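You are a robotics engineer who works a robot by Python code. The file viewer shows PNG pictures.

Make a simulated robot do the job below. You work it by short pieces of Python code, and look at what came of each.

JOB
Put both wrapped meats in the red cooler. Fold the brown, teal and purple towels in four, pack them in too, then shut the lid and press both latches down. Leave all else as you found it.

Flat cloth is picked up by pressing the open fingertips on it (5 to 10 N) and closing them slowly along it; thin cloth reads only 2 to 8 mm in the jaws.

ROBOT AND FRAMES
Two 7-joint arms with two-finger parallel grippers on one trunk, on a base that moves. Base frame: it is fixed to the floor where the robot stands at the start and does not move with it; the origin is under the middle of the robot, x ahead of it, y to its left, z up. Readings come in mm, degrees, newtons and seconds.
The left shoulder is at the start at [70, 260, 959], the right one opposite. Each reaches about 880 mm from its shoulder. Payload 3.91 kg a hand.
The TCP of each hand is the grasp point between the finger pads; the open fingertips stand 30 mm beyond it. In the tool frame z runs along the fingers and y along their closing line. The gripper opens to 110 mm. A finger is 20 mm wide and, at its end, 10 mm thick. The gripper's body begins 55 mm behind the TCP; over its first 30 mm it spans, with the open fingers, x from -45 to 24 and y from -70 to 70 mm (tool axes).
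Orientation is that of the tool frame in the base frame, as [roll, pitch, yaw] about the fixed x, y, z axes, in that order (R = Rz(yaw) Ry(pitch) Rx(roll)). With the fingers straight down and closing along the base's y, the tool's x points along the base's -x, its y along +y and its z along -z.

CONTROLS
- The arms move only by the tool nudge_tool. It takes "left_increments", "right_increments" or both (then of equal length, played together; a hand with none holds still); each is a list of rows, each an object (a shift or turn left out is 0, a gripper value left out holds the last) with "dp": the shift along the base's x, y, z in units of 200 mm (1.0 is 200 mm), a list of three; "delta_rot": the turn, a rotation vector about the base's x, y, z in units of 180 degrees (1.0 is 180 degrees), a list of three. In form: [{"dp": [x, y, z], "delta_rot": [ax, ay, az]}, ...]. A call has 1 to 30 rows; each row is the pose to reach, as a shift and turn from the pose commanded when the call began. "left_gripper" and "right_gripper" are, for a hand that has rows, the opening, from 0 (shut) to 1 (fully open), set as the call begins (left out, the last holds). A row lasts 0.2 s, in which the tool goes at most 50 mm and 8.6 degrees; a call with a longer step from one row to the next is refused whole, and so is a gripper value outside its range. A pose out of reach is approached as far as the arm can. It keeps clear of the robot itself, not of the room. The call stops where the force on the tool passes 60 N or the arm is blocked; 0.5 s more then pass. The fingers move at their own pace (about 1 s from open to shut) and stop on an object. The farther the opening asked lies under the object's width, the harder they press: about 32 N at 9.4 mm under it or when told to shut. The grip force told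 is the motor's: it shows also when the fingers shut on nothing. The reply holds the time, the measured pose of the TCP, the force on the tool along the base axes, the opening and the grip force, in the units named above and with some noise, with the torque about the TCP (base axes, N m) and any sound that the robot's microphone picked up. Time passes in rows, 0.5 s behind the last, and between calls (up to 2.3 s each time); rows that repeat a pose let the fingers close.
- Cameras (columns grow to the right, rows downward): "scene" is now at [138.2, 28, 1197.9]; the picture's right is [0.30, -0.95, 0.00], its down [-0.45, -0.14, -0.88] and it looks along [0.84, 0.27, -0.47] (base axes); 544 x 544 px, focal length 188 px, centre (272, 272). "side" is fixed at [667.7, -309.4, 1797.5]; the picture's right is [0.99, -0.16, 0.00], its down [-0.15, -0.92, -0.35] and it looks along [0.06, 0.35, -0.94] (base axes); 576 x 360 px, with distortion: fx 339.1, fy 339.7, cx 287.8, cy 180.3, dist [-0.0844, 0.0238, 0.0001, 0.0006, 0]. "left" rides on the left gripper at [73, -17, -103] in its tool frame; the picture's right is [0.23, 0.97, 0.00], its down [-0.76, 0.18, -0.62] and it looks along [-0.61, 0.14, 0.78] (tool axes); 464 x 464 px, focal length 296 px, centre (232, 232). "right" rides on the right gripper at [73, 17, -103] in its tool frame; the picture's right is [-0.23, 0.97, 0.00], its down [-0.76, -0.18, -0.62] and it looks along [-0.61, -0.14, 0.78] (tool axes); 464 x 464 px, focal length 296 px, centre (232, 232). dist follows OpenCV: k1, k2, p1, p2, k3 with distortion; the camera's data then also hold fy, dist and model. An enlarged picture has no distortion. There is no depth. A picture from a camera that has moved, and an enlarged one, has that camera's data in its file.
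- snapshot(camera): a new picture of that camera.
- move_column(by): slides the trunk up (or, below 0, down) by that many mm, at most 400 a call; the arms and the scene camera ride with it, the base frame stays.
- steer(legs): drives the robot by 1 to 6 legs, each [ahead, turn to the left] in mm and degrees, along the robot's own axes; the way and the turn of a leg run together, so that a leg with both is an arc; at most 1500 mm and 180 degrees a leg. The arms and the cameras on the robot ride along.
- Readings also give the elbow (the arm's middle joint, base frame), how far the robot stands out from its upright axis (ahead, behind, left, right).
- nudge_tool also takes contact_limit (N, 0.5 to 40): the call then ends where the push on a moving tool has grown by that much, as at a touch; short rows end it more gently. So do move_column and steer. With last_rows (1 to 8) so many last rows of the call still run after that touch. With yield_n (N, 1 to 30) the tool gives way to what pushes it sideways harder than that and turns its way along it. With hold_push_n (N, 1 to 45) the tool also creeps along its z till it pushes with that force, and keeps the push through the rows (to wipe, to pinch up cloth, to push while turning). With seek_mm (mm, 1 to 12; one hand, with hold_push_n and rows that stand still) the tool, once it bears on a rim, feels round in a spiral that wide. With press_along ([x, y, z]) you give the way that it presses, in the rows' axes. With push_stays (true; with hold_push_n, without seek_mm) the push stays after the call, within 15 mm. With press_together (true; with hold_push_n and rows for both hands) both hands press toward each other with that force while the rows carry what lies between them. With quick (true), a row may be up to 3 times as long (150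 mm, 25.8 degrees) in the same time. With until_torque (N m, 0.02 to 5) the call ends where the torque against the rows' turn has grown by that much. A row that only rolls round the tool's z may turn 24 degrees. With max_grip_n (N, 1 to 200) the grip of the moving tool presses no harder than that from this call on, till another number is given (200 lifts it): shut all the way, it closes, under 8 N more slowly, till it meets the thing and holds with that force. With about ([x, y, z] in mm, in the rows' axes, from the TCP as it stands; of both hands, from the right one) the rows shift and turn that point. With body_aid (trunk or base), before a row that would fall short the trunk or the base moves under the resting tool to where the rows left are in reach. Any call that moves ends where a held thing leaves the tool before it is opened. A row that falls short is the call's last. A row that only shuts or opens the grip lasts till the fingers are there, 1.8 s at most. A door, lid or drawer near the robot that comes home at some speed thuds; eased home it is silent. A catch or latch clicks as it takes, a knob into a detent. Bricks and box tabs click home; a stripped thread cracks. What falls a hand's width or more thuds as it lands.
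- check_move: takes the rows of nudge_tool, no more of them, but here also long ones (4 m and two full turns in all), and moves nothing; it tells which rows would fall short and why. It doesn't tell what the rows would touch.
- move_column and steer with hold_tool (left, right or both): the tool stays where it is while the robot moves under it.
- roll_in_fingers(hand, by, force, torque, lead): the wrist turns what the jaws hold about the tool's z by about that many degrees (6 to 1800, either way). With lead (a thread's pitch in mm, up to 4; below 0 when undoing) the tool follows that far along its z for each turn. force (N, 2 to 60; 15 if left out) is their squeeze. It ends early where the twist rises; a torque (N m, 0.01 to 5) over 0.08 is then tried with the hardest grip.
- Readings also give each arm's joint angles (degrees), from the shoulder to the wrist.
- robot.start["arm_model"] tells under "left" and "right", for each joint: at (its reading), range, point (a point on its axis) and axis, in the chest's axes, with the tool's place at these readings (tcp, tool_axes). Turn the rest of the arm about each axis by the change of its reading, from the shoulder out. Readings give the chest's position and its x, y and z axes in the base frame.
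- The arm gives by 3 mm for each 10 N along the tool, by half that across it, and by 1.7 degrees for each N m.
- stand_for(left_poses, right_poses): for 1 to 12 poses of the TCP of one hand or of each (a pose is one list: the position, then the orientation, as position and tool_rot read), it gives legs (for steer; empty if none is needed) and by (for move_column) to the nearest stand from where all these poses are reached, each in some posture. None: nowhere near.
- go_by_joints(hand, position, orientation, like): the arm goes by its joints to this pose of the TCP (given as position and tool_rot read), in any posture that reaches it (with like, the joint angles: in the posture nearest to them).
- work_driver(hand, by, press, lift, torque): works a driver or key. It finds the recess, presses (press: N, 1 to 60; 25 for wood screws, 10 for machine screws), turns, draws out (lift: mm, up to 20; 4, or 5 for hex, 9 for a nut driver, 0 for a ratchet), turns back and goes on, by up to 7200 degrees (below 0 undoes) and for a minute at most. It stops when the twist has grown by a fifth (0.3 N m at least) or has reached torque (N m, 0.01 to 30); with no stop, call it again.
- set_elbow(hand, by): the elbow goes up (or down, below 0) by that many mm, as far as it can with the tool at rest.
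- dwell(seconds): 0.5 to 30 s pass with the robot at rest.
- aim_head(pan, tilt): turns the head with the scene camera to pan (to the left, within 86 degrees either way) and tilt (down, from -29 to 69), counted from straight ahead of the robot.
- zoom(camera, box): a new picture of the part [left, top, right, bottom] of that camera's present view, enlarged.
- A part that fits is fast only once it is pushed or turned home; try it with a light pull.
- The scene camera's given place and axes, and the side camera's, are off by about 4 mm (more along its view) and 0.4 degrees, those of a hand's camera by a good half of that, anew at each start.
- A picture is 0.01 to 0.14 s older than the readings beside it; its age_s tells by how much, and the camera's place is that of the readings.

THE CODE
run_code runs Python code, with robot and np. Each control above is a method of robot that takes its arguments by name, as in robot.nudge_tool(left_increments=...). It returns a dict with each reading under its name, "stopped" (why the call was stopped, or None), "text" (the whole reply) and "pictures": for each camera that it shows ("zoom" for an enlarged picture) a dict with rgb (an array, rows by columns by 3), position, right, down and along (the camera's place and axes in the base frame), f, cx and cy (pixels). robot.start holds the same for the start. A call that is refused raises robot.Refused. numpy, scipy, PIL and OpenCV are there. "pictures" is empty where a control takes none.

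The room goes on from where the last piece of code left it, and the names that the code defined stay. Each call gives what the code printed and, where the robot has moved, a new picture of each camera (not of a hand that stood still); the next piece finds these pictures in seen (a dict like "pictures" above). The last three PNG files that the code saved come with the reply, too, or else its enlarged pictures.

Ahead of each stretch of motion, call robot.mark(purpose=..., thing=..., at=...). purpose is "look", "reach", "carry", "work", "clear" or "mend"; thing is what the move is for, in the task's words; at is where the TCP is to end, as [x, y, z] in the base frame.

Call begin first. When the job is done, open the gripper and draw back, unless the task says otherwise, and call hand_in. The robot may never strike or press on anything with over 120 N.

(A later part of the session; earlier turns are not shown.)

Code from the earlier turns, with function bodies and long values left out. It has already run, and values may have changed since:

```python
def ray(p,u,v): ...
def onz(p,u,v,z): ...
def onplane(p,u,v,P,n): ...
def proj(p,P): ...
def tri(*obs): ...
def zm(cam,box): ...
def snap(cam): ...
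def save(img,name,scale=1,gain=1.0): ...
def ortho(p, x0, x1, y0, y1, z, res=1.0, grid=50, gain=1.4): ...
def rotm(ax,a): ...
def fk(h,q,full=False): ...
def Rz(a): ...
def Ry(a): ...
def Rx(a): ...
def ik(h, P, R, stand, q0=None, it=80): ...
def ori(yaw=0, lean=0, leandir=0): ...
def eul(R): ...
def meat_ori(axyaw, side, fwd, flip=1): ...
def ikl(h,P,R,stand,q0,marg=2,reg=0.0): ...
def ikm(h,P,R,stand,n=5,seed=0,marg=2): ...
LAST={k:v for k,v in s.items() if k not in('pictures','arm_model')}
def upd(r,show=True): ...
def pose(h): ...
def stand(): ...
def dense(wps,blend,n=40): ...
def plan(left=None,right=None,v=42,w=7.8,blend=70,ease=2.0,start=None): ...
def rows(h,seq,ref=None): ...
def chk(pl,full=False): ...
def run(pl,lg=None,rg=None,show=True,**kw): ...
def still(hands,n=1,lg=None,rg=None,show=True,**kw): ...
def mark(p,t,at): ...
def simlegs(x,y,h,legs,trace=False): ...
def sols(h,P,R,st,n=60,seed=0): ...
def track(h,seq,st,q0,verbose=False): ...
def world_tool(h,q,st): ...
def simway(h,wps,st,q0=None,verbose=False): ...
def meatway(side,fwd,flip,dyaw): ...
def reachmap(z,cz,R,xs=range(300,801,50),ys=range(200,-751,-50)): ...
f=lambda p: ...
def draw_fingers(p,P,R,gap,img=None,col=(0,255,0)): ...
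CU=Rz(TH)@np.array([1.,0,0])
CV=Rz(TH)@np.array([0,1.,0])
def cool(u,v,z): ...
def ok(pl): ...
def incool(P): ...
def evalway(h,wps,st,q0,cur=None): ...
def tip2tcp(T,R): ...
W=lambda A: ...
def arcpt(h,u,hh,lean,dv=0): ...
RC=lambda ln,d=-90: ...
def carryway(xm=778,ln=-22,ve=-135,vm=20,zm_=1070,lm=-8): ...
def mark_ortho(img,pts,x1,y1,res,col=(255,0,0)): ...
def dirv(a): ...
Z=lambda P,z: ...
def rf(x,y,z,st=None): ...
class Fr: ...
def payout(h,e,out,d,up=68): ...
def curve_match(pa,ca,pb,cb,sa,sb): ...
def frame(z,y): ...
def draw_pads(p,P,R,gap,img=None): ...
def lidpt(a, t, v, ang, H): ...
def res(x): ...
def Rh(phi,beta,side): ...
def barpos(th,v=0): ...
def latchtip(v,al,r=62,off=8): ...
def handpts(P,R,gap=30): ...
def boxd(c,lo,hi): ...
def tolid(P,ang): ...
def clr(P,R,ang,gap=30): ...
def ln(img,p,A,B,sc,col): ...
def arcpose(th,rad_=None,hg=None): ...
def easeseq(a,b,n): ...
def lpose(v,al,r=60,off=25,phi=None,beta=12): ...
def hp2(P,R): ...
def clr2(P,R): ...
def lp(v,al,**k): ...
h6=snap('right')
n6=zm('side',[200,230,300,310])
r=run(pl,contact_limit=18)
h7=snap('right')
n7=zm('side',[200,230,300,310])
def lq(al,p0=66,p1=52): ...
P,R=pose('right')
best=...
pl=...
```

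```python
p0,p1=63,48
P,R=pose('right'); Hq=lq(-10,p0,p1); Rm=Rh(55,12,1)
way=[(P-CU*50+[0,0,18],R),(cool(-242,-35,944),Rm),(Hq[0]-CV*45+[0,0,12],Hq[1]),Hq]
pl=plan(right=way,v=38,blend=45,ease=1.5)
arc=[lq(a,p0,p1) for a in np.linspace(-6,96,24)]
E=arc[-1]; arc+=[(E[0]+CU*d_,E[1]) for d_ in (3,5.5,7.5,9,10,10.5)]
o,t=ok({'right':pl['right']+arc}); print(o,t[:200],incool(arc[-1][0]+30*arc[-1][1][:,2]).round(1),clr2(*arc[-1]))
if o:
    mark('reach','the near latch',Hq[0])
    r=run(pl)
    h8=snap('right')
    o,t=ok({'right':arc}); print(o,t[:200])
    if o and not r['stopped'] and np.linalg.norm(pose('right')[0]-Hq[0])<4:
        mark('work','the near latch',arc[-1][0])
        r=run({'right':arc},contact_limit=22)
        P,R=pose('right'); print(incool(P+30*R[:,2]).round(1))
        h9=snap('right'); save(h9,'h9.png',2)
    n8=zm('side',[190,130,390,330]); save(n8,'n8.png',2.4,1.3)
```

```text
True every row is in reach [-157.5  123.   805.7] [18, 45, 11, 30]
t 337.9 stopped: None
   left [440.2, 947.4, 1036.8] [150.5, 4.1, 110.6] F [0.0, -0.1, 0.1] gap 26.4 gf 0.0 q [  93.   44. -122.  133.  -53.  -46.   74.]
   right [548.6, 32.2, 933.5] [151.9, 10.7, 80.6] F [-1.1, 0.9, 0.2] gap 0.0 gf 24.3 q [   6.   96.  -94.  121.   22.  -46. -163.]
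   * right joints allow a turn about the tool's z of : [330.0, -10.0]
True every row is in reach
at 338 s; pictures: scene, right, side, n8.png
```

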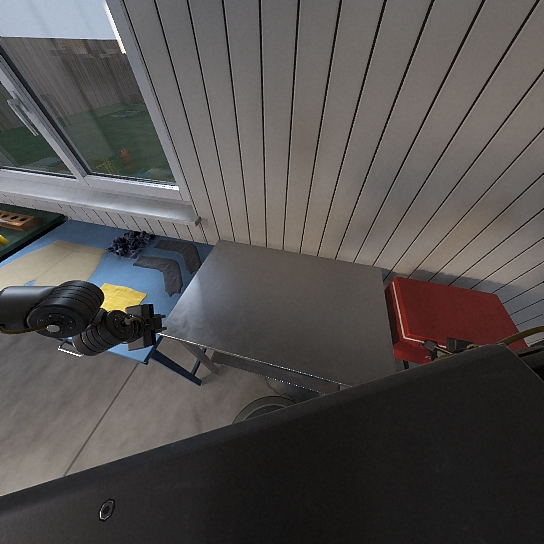

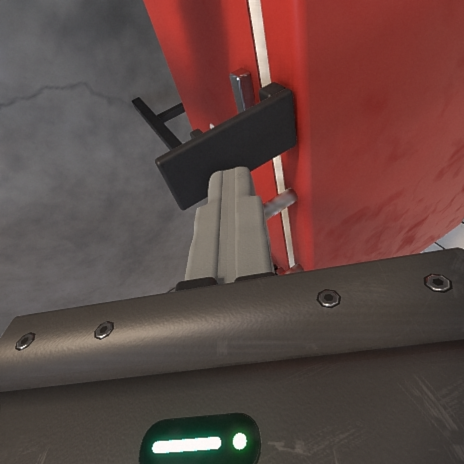

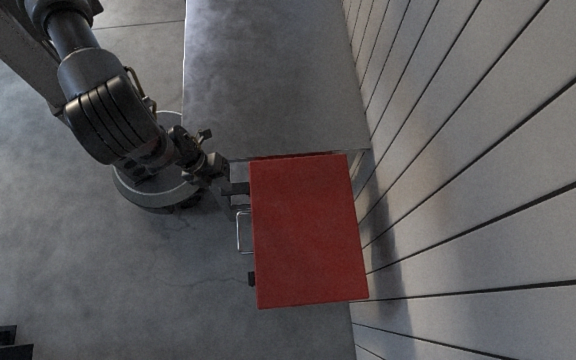

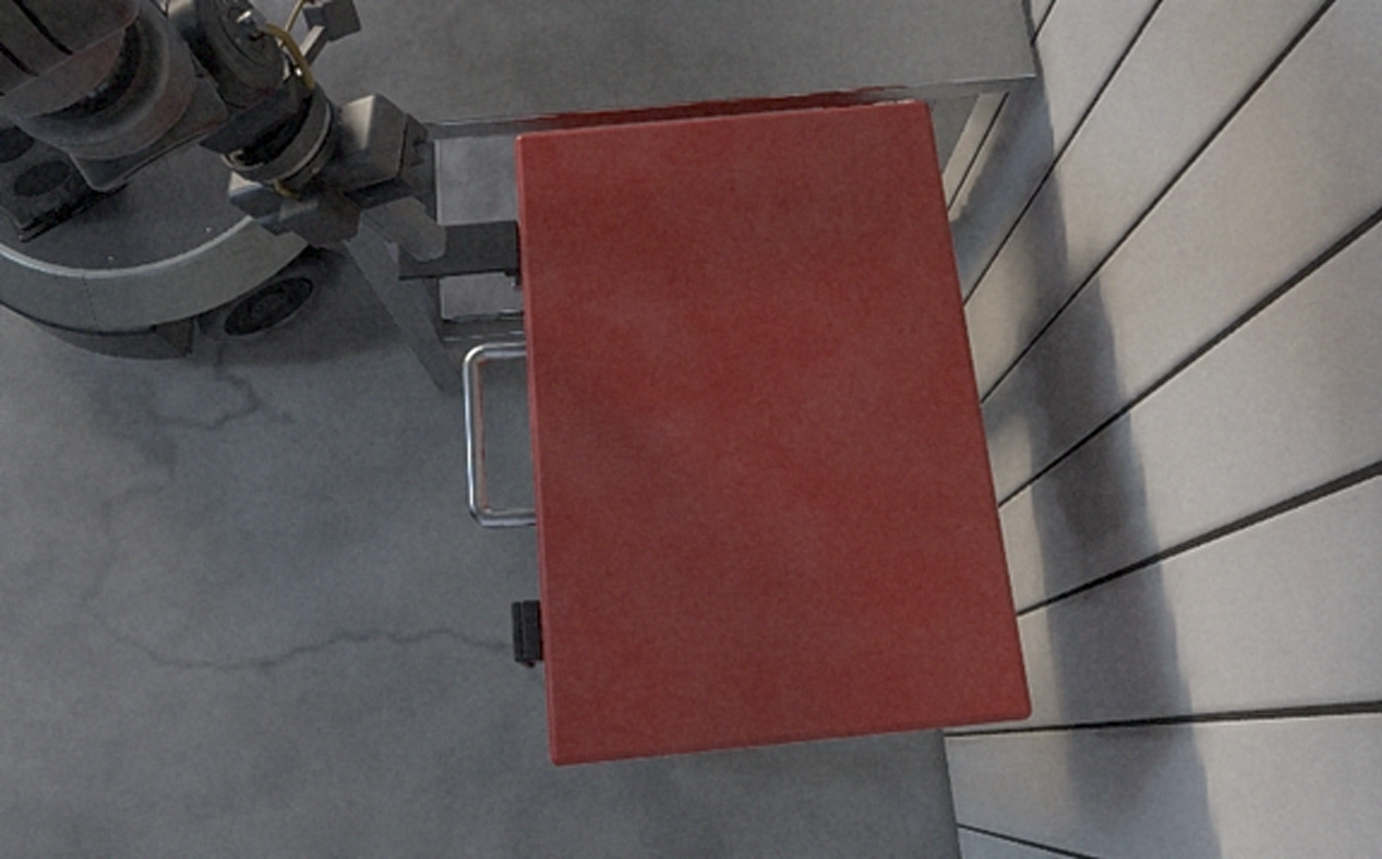

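```python
print((incool(pose('right')[0])-incool(Hq[0])).round(1))
n9=zm('side',[200,230,300,310]); save(n9,'n9.png',2,1.4)
mark('work','the near latch',arc[-1][0])
r=run({'right':arc},contact_limit=22)
P,R=pose('right'); print(incool(P+30*R[:,2]).round(1))
h9=snap('right'); save(h9,'h9.png',2)
n8=zm('side',[190,130,390,330]); save(n8,'n8.png',2.4,1.3)
```

```text
[ 8.2  0.2 -1.2]
t 344.6 stopped: None
   left [439.1, 947.7, 1037.1] [150.4, 4.1, 110.5] F [0.0, -0.1, 0.0] gap 26.4 gf 0.0 q [  93.   44. -122.  133.  -53.  -46.   74.]
   right [572.6, 30.3, 827.6] [138.2, 9.2, 78.9] F [-10.9, 2.6, 0.3] gap 0.0 gf 24.2 q [  16.   74. -117.   96.   52.  -49. -169.]
   * right joints allow a turn about the tool's z of : [350.0, 0.0]
   * heard : click
[-163.5  122.9  805.5]
at 345 s; pictures: scene, right, side, n9.png, h9.png, n8.png
```

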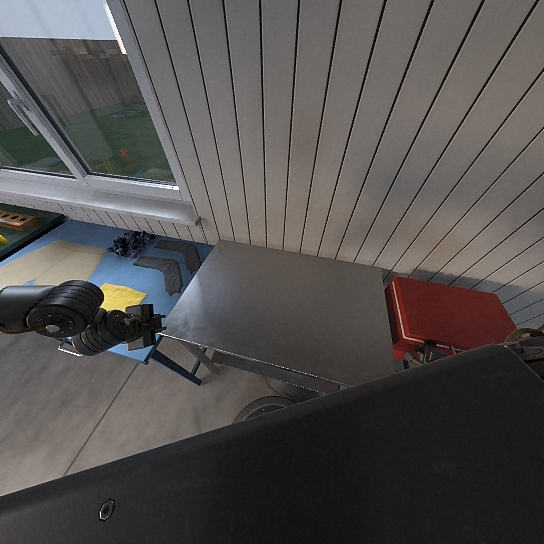

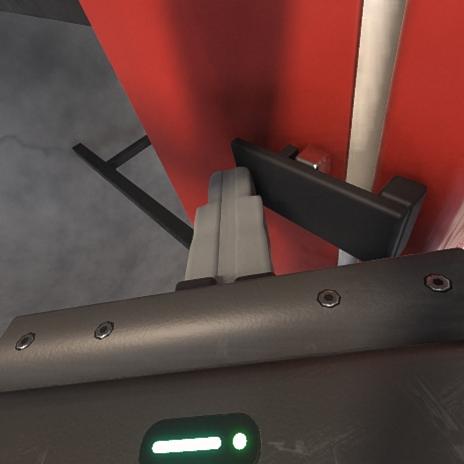

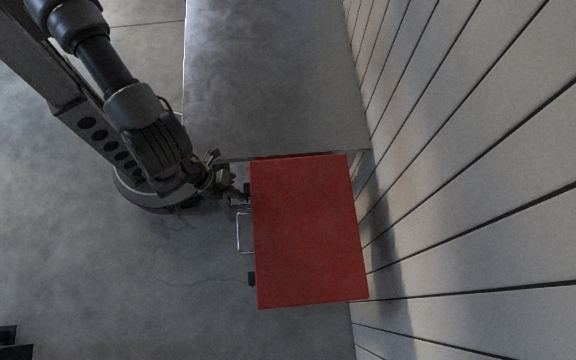

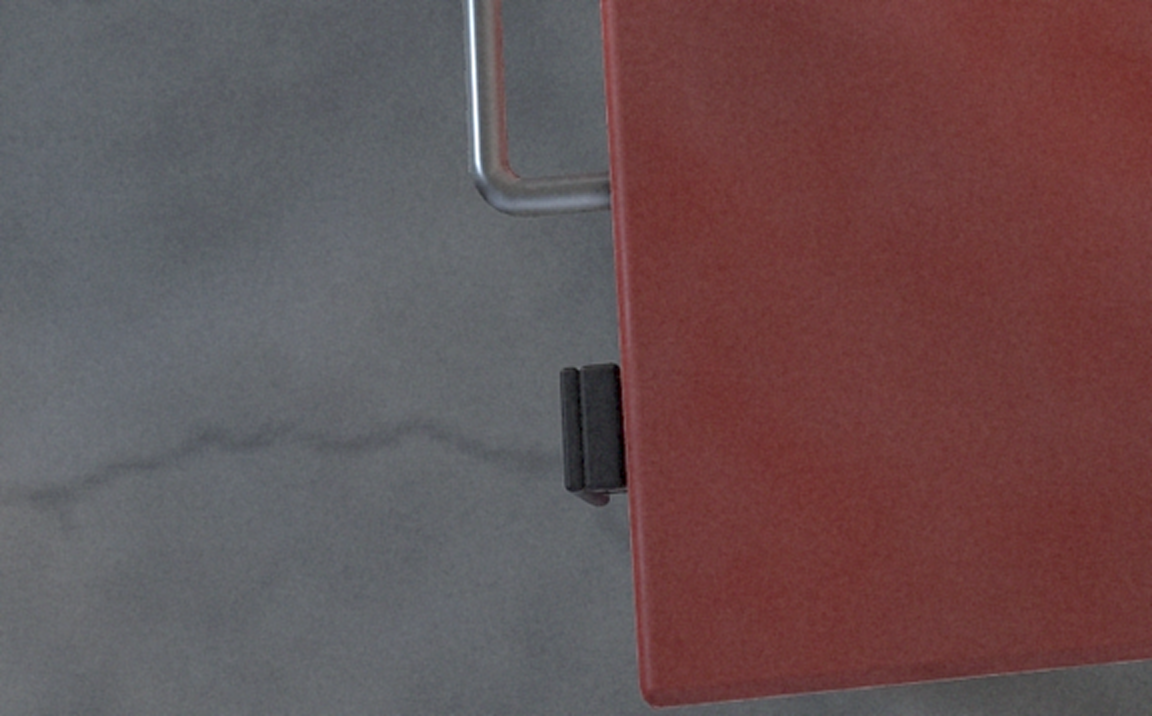

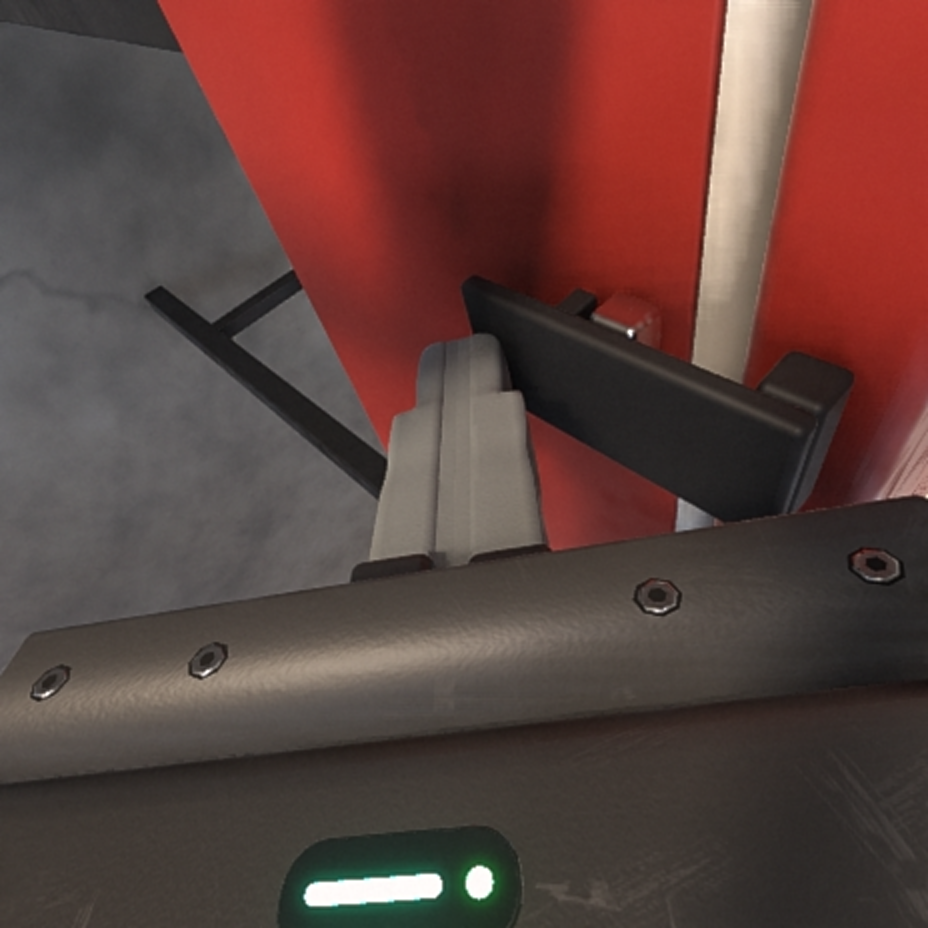

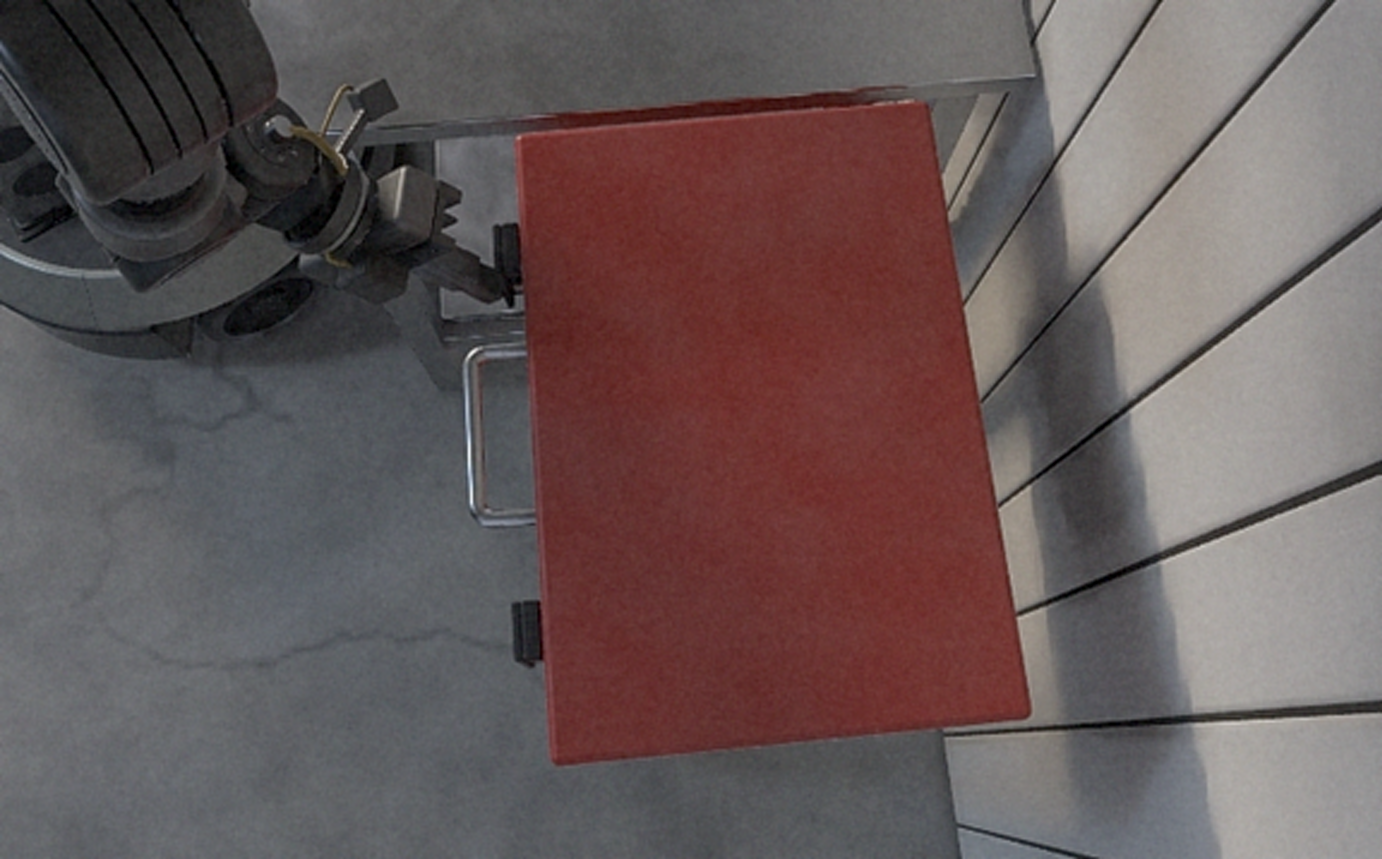

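```python
P,R=pose('right'); A=P-CU*52+[0,-8,40]; RF=Rh(64,12,1); F=cool(-285,60,1010)
o,t=ok(plan(right=[(A,R),(F,RF)],v=38,blend=30)); print(o,t[:200])
if o:
    mark('clear','the near latch',F)
    r=run({'right':[(P+(A-P)*k,R) for k in (.2,.55,1.)]},show=False)
    pl=plan(right=[(F,RF)],v=38,ease=1.5); pl['left']=[pose('left')]*len(pl['right'])
    r=run(pl,rg=100,lg=100)
    f1=zm('side',[190,130,390,330]); save(f1,'f1.png',2.4,1.3)
    f2=zm('scene',[375,265,535,425]); save(f2,'f2.png',1.8,1.3)
    f3=snap('right'); save(f3,'f3.png',2,1.2)
```

```text
False right hand would fall short: row 3, 4, 5, 6, 7, 8 (row 3: joint 3, 7 at its end (1 is at the shoulder); short by 36.0 mm and 1.0 degrees; another posture of the arm reaches the last pose; with body_ai
at 345 s; pictures: scene, side
```

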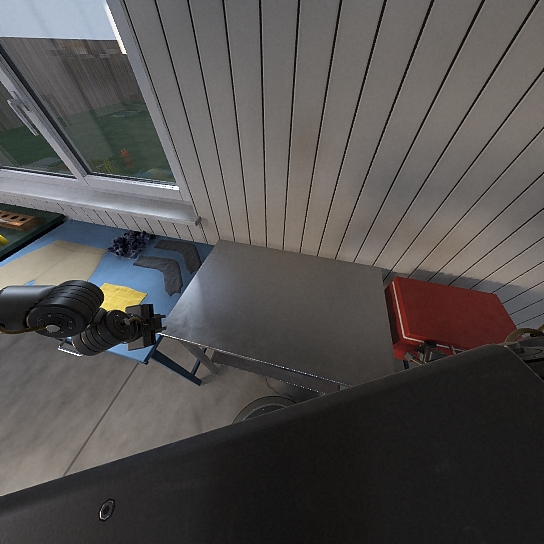

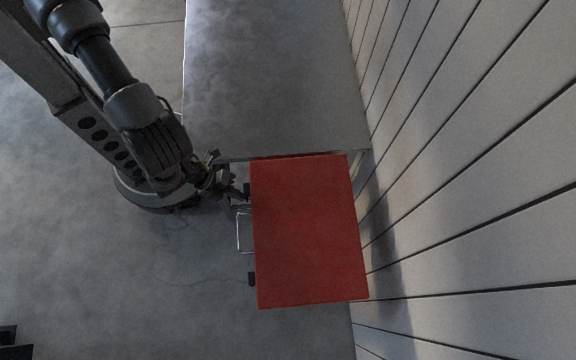

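```python
P,R=pose('right'); found=None
for pa,pf,F in [(60,78,cool(-270,60,1010)),(62,80,cool(-260,30,1010)),(60,75,cool(-260,0,1000)),(62,85,cool(-250,60,1010))]:
    RA=Rh(pa,12,1); A=tip2tcp(cool(-222,115,850),RA); RF=Rh(pf,12,1)
    p1_={'right':[(P+(A-P)*k,Rh(48+(pa-48)*k,12,1)) for k in (.2,.55,1.)]}
    p2_=plan(right=[(F,RF)],v=38,ease=1.5,start={'right':(A,RA)})
    o,t=ok({'right':p1_['right']+p2_['right']}); print(pa,pf,o,t[:160],[clr2(*w)[0] for w in p1_['right']+p2_['right']],[clr2(*w)[3] for w in p1_['right']])
    if o: found=(p1_,F,RF); break
if found:
    p1_,F,RF=found
    mark('clear','the near latch',F)
    r=run(p1_,show=False)
    if not r['stopped']:
        pl=plan(right=[(F,RF)],v=38,ease=1.5); pl['left']=[pose('left')]*len(pl['right'])
        r=run(pl,rg=100,lg=100)
    f1=zm('side',[190,130,390,330]); save(f1,'f1.png',2.4,1.3)
    f2=zm('scene',[375,265,535,425]); save(f2,'f2.png',1.8,1.3)
    f3=snap('right'); save(f3,'f3.png',2,1.2)
```

```text
60 78 True every row is in reach [34, 53, 78, 89, 112, 136, 160, 179, 188] [41, 61, 86]
t 348.0 stopped: None
   left [440.1, 947.4, 1036.6] [150.5, 4.0, 110.6] F [0.2, -0.2, 0.2] gap 100.2 gf 0.0 q [  93.   44. -122.  133.  -53.  -46.   74.]
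   right [481.0, -33.6, 1009.1] [167.8, 11.6, 83.7] F [-0.7, 0.6, 0.5] gap 100.0 gf 0.0 q [  20.  115. -103.  124.   -2.  -25. -156.]
   * left joints allow a turn about the tool's z of : [240.0, -90.0]
   * right joints allow a turn about the tool's z of : [330.0, -10.0]
at 348 s; pictures: scene, right, left, side, f1.png, f2.png, f3.png
```

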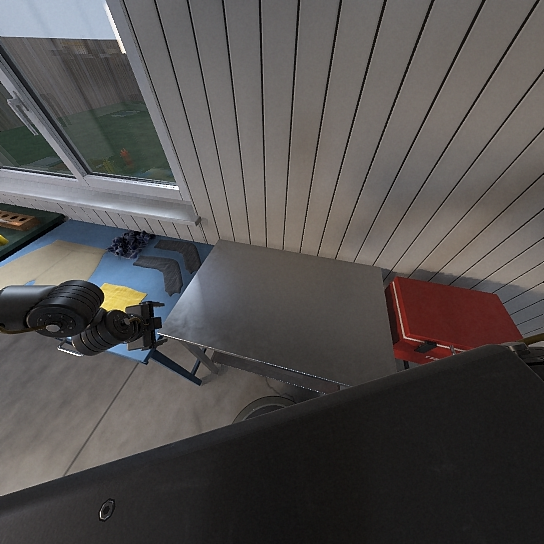

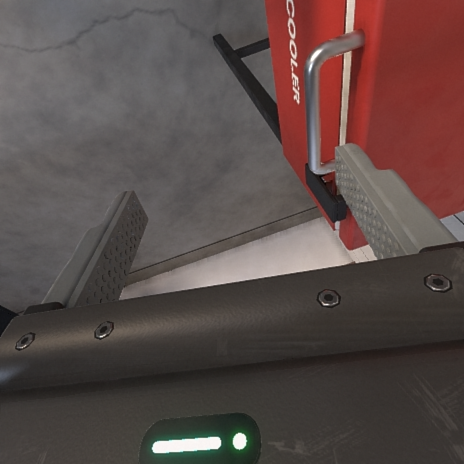

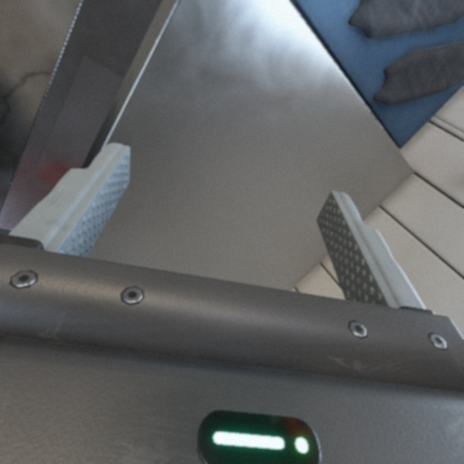

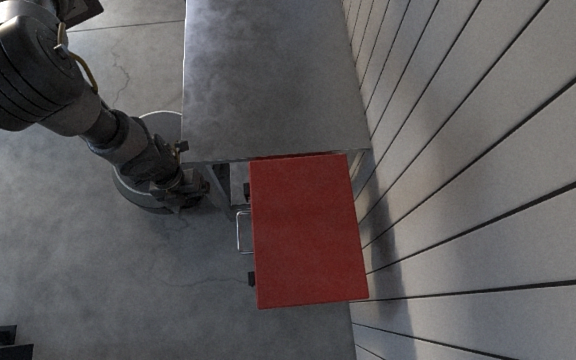

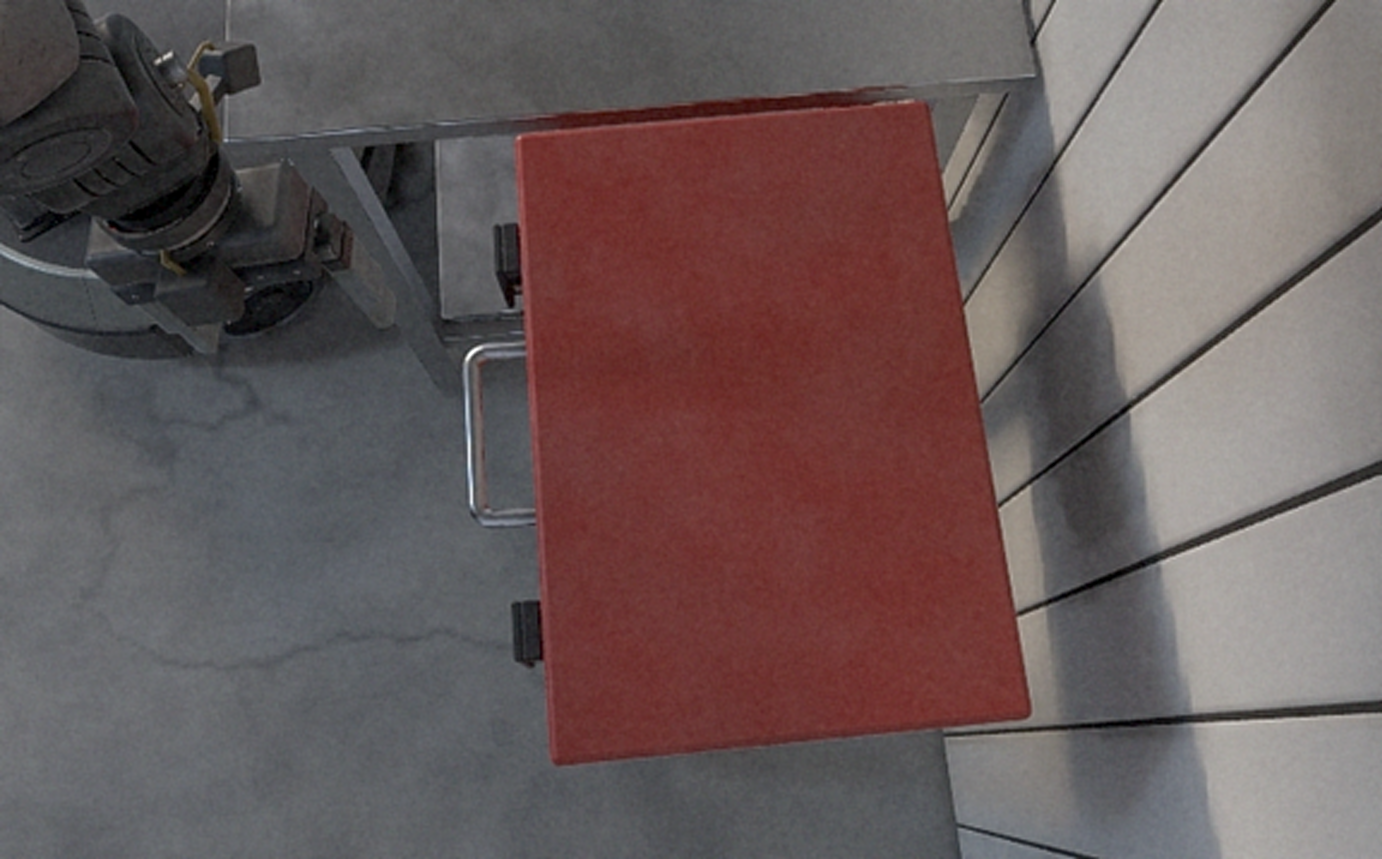

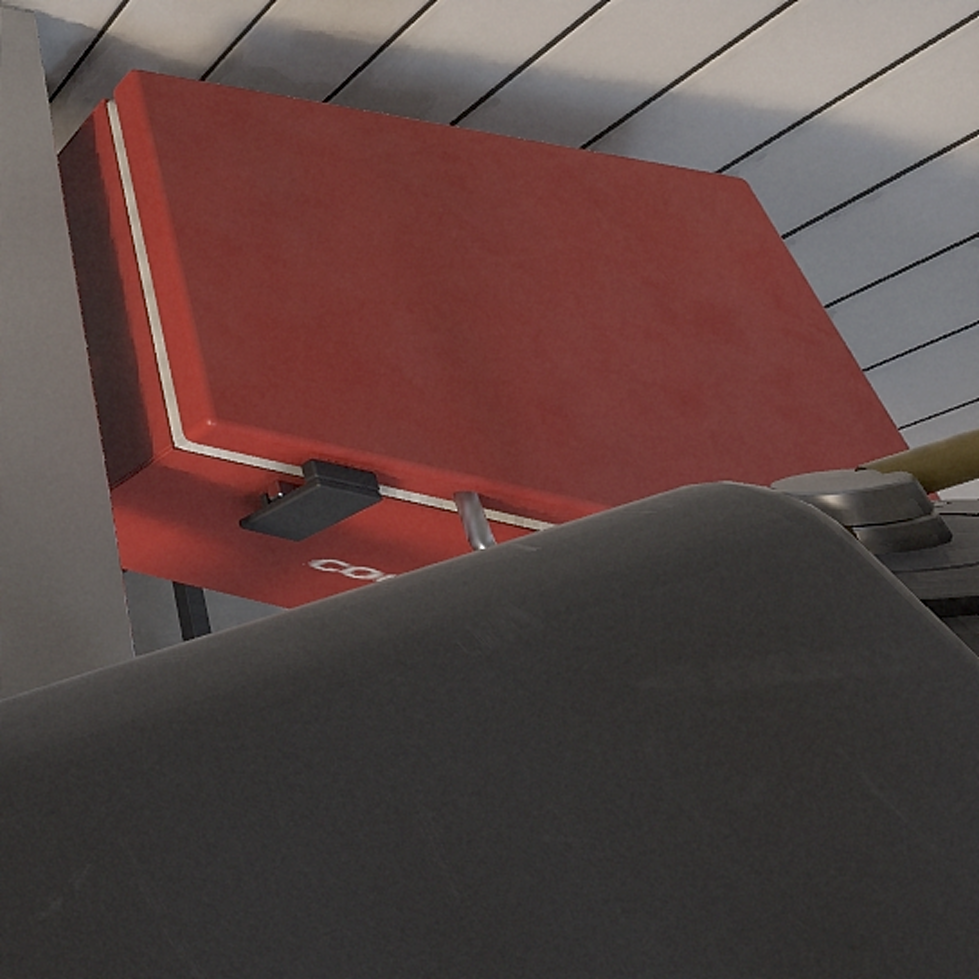

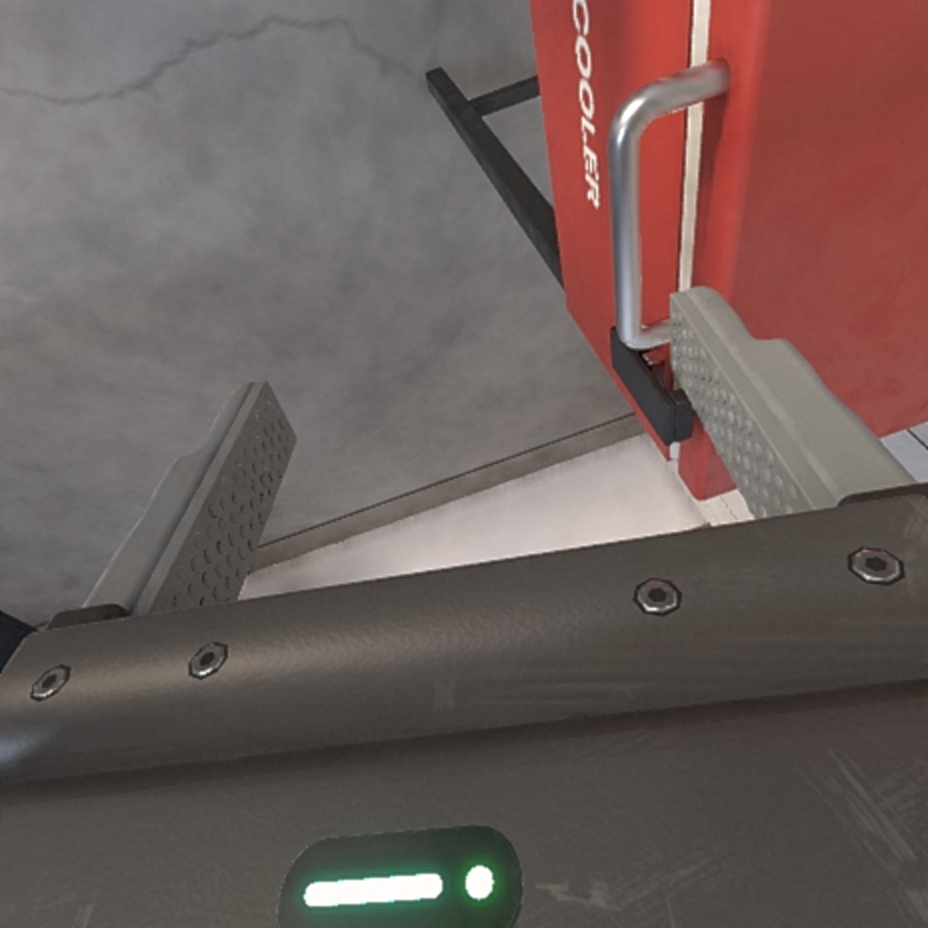

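Request:
hand_in()

```text
Handed in.
```

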